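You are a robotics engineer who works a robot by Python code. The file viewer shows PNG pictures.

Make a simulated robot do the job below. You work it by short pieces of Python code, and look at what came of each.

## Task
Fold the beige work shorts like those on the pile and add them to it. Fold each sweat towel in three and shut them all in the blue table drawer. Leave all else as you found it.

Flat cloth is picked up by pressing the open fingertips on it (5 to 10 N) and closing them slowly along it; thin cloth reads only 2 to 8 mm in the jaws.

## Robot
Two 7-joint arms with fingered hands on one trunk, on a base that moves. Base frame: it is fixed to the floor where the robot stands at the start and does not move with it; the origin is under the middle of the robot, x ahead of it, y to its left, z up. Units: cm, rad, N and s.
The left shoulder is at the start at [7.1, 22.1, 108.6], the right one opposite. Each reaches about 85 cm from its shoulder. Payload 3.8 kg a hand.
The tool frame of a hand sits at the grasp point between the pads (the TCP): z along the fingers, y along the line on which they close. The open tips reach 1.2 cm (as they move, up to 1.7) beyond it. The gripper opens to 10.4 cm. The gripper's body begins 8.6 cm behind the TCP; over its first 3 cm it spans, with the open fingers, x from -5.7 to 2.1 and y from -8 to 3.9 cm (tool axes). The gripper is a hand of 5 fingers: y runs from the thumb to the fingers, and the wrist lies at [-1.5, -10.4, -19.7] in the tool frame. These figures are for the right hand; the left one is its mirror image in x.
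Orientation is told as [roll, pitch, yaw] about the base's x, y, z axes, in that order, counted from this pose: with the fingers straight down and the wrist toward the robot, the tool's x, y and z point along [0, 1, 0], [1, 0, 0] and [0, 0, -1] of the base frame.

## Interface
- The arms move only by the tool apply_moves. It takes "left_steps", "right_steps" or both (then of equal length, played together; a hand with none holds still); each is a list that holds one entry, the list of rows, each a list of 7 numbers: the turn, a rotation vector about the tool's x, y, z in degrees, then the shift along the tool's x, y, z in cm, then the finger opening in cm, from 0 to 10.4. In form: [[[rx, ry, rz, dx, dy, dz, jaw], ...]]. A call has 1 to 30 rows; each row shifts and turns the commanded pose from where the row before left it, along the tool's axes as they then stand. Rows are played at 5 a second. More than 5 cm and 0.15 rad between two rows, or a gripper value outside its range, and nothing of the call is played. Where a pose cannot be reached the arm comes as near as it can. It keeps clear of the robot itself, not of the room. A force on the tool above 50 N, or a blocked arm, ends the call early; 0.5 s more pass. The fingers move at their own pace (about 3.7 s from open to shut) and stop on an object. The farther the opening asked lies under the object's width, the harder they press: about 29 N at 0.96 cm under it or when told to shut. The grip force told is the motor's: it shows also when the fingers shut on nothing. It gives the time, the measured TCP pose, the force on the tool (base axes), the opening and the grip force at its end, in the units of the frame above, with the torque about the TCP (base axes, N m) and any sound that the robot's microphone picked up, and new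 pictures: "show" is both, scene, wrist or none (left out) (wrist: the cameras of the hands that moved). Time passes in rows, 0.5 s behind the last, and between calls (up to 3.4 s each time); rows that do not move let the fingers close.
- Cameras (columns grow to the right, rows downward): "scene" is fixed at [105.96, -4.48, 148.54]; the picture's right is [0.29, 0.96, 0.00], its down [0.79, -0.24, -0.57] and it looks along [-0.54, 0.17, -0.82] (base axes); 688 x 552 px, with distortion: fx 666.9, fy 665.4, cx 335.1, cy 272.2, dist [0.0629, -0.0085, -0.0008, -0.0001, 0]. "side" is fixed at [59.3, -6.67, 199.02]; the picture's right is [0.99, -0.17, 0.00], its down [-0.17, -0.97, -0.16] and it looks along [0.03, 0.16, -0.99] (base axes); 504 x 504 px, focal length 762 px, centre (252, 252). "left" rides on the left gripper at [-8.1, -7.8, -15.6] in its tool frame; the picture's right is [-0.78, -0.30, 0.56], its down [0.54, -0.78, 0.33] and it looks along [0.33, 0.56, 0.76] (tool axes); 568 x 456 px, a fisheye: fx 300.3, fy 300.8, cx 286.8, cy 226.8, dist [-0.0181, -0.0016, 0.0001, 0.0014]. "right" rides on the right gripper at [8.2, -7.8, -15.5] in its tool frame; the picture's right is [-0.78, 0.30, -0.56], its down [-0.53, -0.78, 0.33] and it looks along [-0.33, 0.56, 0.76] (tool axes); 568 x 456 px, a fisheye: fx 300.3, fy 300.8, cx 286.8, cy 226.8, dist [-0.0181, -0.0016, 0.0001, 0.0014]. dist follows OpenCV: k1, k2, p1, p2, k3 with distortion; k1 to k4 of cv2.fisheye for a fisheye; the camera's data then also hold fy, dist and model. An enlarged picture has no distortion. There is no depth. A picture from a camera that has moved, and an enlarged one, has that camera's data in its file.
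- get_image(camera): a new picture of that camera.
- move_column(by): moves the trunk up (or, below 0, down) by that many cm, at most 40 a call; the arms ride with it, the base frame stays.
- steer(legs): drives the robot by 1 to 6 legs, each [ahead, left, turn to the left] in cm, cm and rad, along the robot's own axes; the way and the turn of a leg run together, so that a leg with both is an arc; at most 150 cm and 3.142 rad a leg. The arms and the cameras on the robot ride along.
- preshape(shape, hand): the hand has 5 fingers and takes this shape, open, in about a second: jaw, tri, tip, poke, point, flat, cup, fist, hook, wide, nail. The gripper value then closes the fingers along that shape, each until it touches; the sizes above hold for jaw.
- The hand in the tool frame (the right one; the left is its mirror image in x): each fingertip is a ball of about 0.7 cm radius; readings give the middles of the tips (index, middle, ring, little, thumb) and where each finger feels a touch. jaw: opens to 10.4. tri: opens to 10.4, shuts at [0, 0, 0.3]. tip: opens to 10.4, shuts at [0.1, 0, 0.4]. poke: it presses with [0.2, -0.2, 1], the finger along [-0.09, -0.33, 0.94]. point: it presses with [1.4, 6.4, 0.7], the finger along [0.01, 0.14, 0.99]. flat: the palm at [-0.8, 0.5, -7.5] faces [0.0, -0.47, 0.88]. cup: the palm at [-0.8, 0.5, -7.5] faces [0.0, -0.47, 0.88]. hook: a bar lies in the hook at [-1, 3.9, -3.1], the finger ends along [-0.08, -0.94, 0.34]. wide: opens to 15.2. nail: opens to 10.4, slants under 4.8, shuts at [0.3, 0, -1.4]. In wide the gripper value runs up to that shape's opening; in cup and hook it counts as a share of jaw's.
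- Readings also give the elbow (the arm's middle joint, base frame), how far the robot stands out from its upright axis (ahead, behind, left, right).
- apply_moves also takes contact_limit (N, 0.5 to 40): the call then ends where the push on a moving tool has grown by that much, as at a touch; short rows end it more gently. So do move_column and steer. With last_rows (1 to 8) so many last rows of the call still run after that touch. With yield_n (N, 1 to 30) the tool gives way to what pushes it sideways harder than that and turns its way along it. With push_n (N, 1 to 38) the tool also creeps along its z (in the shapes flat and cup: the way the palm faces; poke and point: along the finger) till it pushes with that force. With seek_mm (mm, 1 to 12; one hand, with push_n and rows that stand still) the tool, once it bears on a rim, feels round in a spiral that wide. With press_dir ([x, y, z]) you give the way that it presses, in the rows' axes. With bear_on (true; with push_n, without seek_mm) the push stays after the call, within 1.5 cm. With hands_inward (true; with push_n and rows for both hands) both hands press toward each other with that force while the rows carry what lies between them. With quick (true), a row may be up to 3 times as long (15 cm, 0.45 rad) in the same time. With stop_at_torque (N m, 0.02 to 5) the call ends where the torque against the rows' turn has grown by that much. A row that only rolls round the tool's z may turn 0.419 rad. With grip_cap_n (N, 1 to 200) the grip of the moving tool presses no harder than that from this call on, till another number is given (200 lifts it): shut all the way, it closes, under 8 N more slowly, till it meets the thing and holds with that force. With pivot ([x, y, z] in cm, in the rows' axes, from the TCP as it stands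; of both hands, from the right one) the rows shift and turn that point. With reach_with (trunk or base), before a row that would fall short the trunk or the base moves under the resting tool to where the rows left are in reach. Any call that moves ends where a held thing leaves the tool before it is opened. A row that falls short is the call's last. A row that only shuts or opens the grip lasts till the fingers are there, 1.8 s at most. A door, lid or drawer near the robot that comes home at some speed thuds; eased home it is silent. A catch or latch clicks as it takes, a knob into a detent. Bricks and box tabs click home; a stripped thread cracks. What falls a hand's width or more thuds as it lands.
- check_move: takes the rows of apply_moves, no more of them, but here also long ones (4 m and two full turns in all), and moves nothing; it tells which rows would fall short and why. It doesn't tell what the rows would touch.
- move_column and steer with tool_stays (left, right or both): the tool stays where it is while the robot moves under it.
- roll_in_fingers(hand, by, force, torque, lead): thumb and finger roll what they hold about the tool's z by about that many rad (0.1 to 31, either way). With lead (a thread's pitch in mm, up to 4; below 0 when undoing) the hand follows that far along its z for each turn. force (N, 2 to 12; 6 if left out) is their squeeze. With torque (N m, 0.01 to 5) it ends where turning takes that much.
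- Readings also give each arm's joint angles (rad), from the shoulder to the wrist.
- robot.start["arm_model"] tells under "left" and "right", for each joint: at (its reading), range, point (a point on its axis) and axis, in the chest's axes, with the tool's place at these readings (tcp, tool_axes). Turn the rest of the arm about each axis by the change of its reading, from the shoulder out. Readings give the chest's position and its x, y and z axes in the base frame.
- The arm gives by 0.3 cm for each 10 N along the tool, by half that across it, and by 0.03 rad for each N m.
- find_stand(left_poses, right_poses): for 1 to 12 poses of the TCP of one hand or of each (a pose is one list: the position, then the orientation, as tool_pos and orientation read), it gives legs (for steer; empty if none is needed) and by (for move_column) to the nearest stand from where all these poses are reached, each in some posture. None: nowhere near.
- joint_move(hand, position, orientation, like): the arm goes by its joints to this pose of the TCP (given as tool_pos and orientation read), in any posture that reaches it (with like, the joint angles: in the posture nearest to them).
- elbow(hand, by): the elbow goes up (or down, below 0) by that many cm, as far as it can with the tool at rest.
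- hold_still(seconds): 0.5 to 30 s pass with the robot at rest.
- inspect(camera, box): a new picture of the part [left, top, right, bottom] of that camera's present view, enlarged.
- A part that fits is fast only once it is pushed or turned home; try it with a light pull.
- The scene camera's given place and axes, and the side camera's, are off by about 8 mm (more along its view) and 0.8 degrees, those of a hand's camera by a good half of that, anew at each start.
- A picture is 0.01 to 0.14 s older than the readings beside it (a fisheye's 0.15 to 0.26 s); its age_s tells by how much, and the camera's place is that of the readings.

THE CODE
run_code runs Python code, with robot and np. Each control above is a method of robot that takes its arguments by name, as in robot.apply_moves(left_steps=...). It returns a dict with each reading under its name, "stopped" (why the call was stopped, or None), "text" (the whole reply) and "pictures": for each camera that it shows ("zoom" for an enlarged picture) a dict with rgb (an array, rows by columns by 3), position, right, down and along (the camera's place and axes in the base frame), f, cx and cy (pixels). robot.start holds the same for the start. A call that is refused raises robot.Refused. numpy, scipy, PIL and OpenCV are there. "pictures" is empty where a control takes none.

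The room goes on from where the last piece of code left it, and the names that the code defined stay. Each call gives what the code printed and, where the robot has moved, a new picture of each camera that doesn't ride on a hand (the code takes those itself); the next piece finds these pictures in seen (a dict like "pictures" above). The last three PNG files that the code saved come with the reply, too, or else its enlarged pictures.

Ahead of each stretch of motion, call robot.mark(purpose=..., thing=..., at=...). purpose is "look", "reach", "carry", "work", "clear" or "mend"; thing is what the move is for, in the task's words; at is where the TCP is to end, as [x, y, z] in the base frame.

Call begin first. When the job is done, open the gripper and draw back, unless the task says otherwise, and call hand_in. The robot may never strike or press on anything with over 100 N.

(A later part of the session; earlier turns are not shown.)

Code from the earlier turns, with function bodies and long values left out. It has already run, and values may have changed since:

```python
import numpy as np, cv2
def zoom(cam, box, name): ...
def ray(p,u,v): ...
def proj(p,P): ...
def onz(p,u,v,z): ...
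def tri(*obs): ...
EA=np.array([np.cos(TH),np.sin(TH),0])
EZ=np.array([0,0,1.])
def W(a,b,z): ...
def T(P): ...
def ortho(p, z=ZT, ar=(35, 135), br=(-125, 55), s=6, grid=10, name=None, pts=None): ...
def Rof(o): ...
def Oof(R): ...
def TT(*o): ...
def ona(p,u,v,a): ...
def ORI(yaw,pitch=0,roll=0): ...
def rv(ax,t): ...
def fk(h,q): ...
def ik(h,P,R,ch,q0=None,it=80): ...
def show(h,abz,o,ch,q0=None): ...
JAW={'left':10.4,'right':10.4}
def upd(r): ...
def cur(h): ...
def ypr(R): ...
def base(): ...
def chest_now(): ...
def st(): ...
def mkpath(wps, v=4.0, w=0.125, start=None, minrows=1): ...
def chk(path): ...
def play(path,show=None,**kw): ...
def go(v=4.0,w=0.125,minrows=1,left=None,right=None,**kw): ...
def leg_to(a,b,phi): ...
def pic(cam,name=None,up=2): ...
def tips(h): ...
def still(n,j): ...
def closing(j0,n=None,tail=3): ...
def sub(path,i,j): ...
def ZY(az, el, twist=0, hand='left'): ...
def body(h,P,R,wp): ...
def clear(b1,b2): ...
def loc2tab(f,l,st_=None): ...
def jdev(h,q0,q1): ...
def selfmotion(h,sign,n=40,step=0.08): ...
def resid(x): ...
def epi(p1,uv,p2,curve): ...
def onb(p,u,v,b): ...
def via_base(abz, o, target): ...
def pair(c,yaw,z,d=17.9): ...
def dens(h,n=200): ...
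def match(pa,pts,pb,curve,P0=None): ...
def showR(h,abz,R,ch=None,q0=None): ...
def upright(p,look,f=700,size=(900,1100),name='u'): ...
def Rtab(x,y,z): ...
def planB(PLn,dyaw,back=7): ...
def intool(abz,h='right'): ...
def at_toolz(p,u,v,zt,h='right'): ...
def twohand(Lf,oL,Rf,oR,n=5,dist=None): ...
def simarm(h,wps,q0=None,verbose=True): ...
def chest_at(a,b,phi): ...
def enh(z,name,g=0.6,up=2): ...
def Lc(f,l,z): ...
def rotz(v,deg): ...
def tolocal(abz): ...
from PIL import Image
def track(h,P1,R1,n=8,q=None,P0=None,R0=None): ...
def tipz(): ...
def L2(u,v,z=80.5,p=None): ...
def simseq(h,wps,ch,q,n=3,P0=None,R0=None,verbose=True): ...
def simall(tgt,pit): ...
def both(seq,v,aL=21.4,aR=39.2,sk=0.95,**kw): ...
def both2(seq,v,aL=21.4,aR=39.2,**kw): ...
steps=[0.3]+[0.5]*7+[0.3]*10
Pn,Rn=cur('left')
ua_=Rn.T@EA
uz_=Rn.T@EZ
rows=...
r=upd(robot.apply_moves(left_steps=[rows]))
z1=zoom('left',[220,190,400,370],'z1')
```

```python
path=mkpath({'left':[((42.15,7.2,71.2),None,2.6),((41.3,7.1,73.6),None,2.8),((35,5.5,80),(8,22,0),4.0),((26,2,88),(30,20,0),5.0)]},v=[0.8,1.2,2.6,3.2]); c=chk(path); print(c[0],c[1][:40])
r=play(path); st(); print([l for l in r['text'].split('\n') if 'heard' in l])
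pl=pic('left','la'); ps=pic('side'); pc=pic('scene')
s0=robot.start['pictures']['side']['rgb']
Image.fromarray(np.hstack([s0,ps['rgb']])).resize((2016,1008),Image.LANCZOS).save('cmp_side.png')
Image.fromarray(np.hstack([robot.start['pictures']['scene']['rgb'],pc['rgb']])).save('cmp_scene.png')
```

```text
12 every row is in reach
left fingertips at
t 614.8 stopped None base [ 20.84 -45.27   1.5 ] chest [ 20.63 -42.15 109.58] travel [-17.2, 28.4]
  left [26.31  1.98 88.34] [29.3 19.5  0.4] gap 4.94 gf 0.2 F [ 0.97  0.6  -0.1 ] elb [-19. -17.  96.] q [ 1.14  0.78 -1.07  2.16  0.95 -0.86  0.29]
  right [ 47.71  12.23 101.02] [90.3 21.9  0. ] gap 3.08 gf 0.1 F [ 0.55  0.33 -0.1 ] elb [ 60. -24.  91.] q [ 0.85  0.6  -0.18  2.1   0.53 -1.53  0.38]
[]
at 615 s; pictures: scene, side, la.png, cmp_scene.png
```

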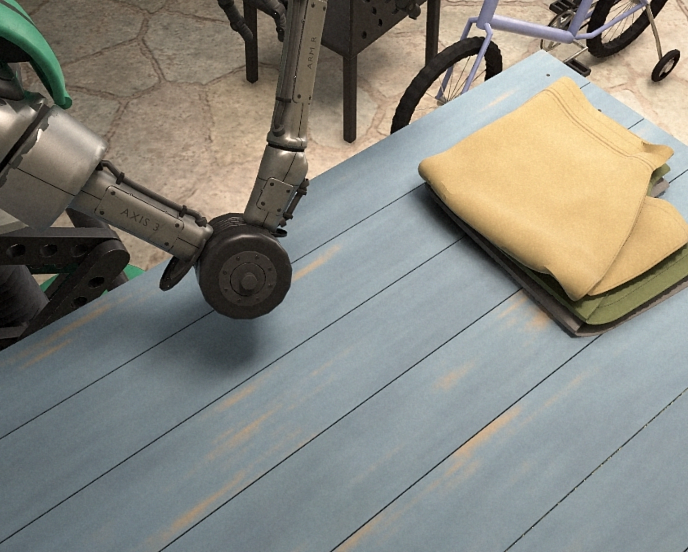

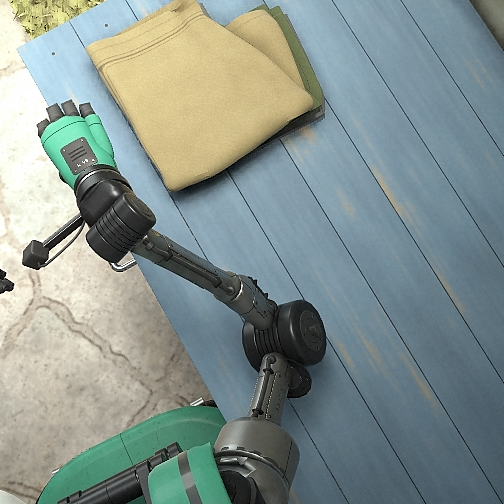

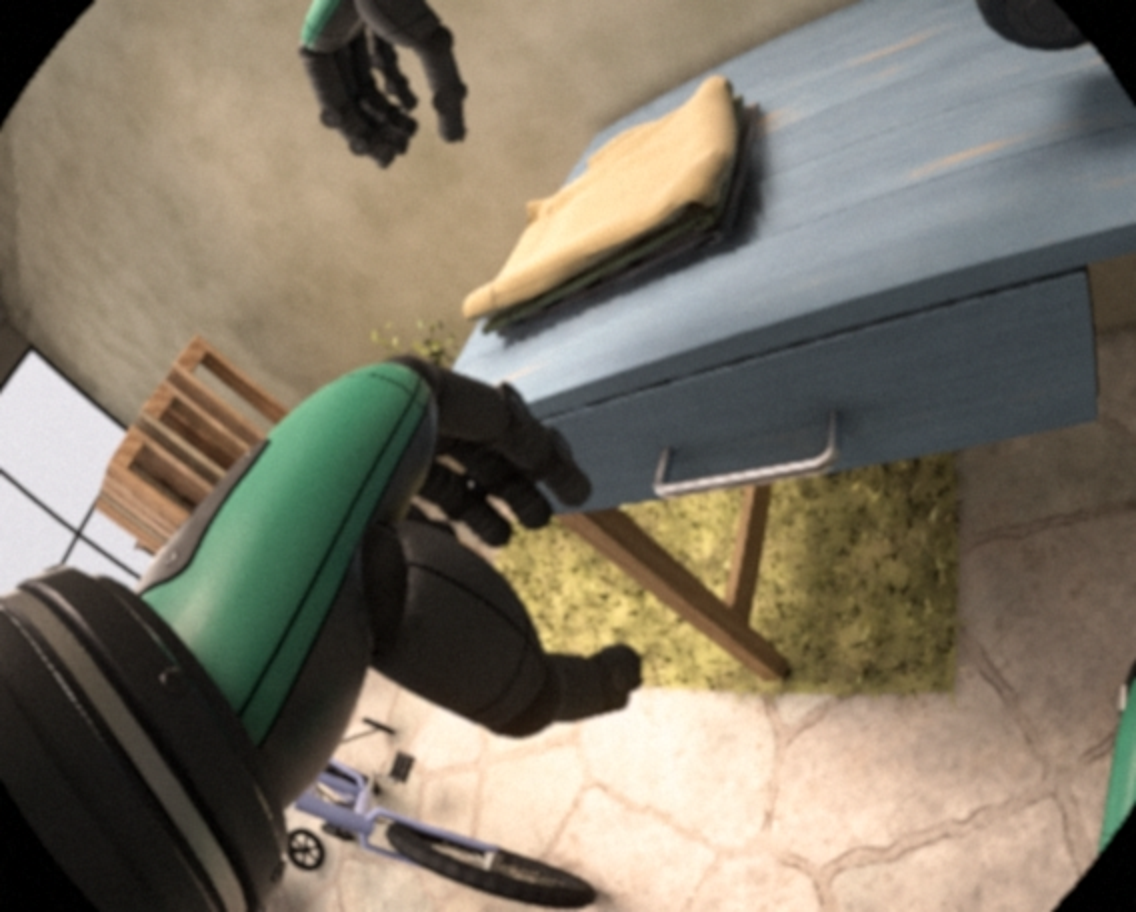

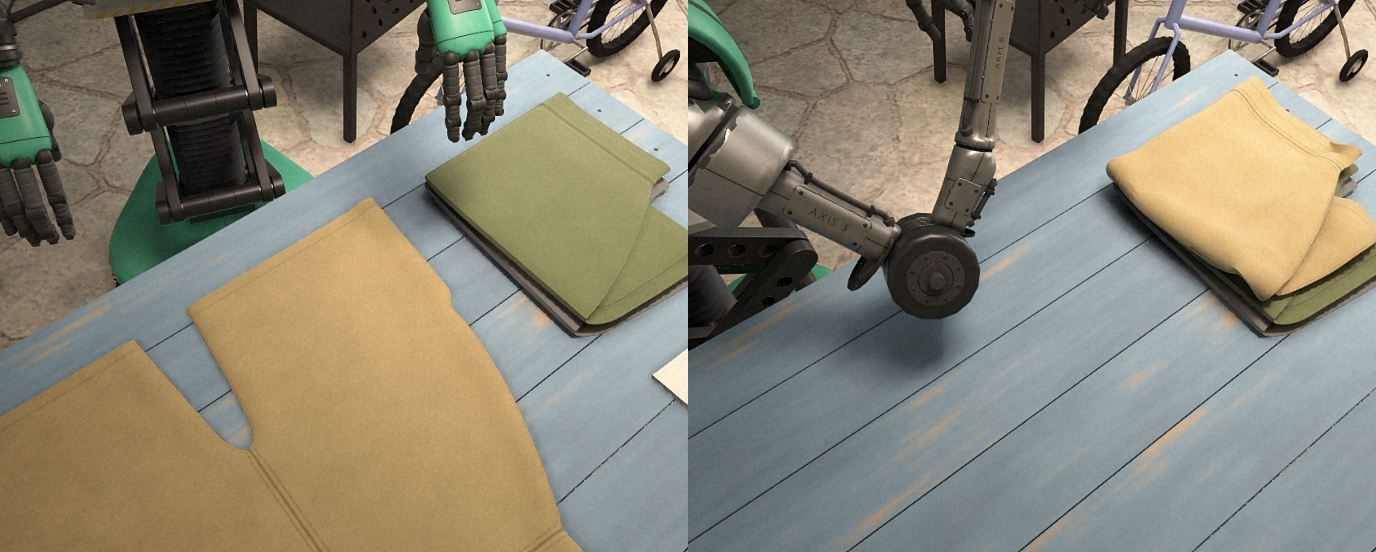

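```python
a_=Image.fromarray(s0[200:320,70:190]).resize((600,600),Image.LANCZOS); b_=Image.fromarray(ps['rgb'][200:320,70:190]).resize((600,600),Image.LANCZOS)
Image.fromarray(np.hstack([np.array(a_),np.array(b_)])).save('h.png')
Image.fromarray(np.hstack([s0,ps['rgb']])).save('cmp2.png')
pr=pic('right','rb')
```

```text
at 615 s; pictures: h.png, cmp2.png, rb.png
```

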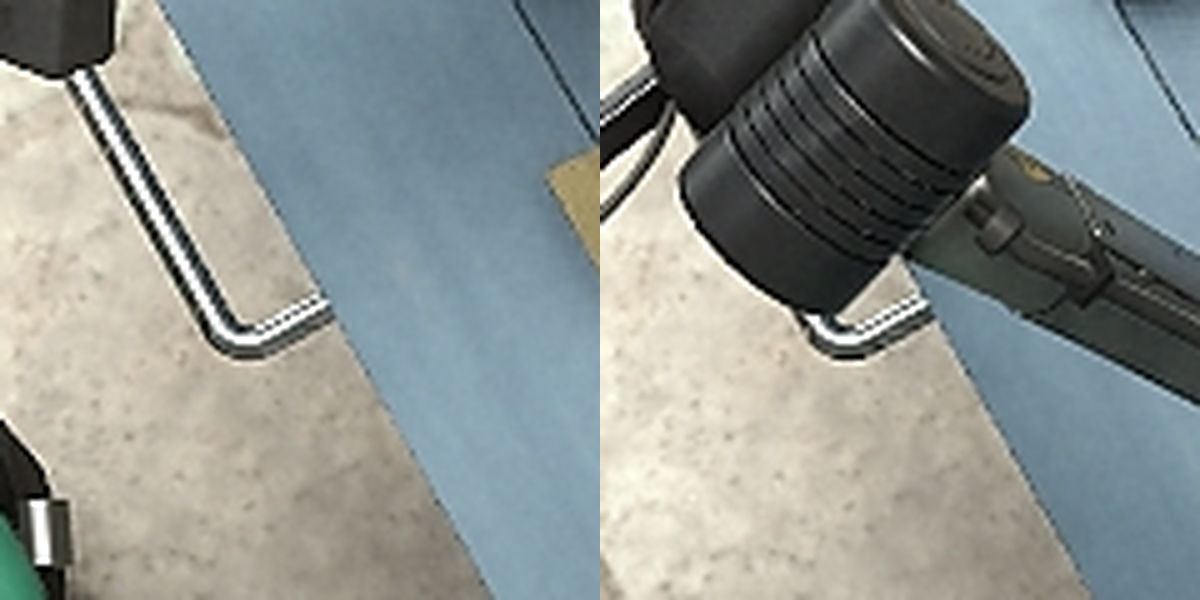

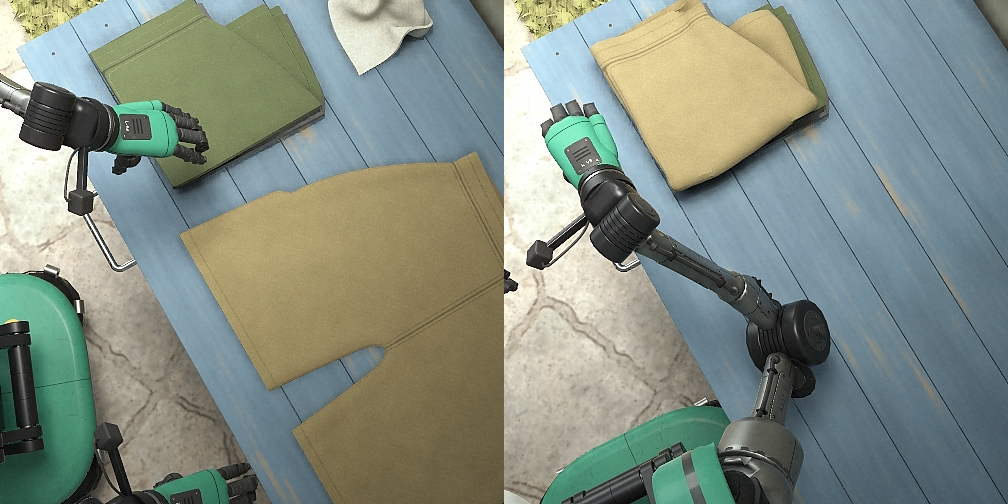

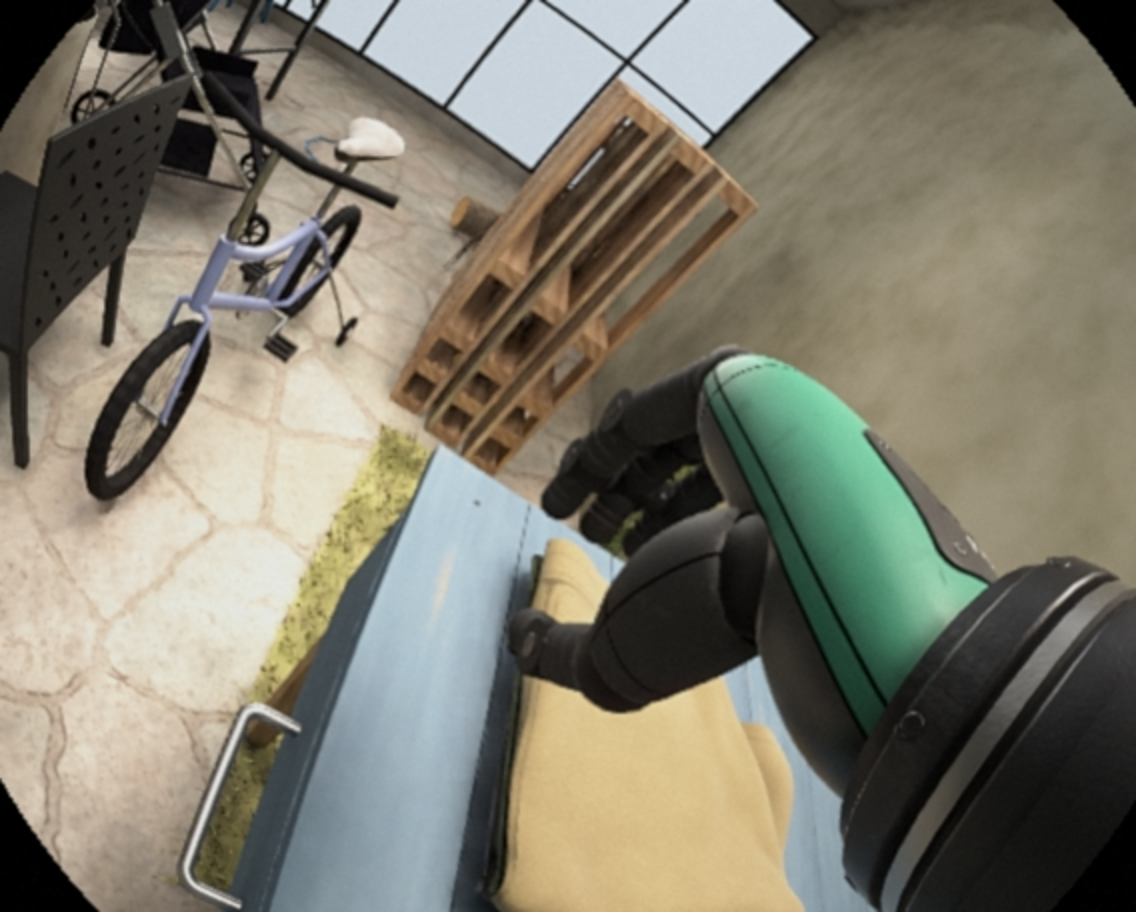

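Request:
hand_in()

```text
Handed in.
```

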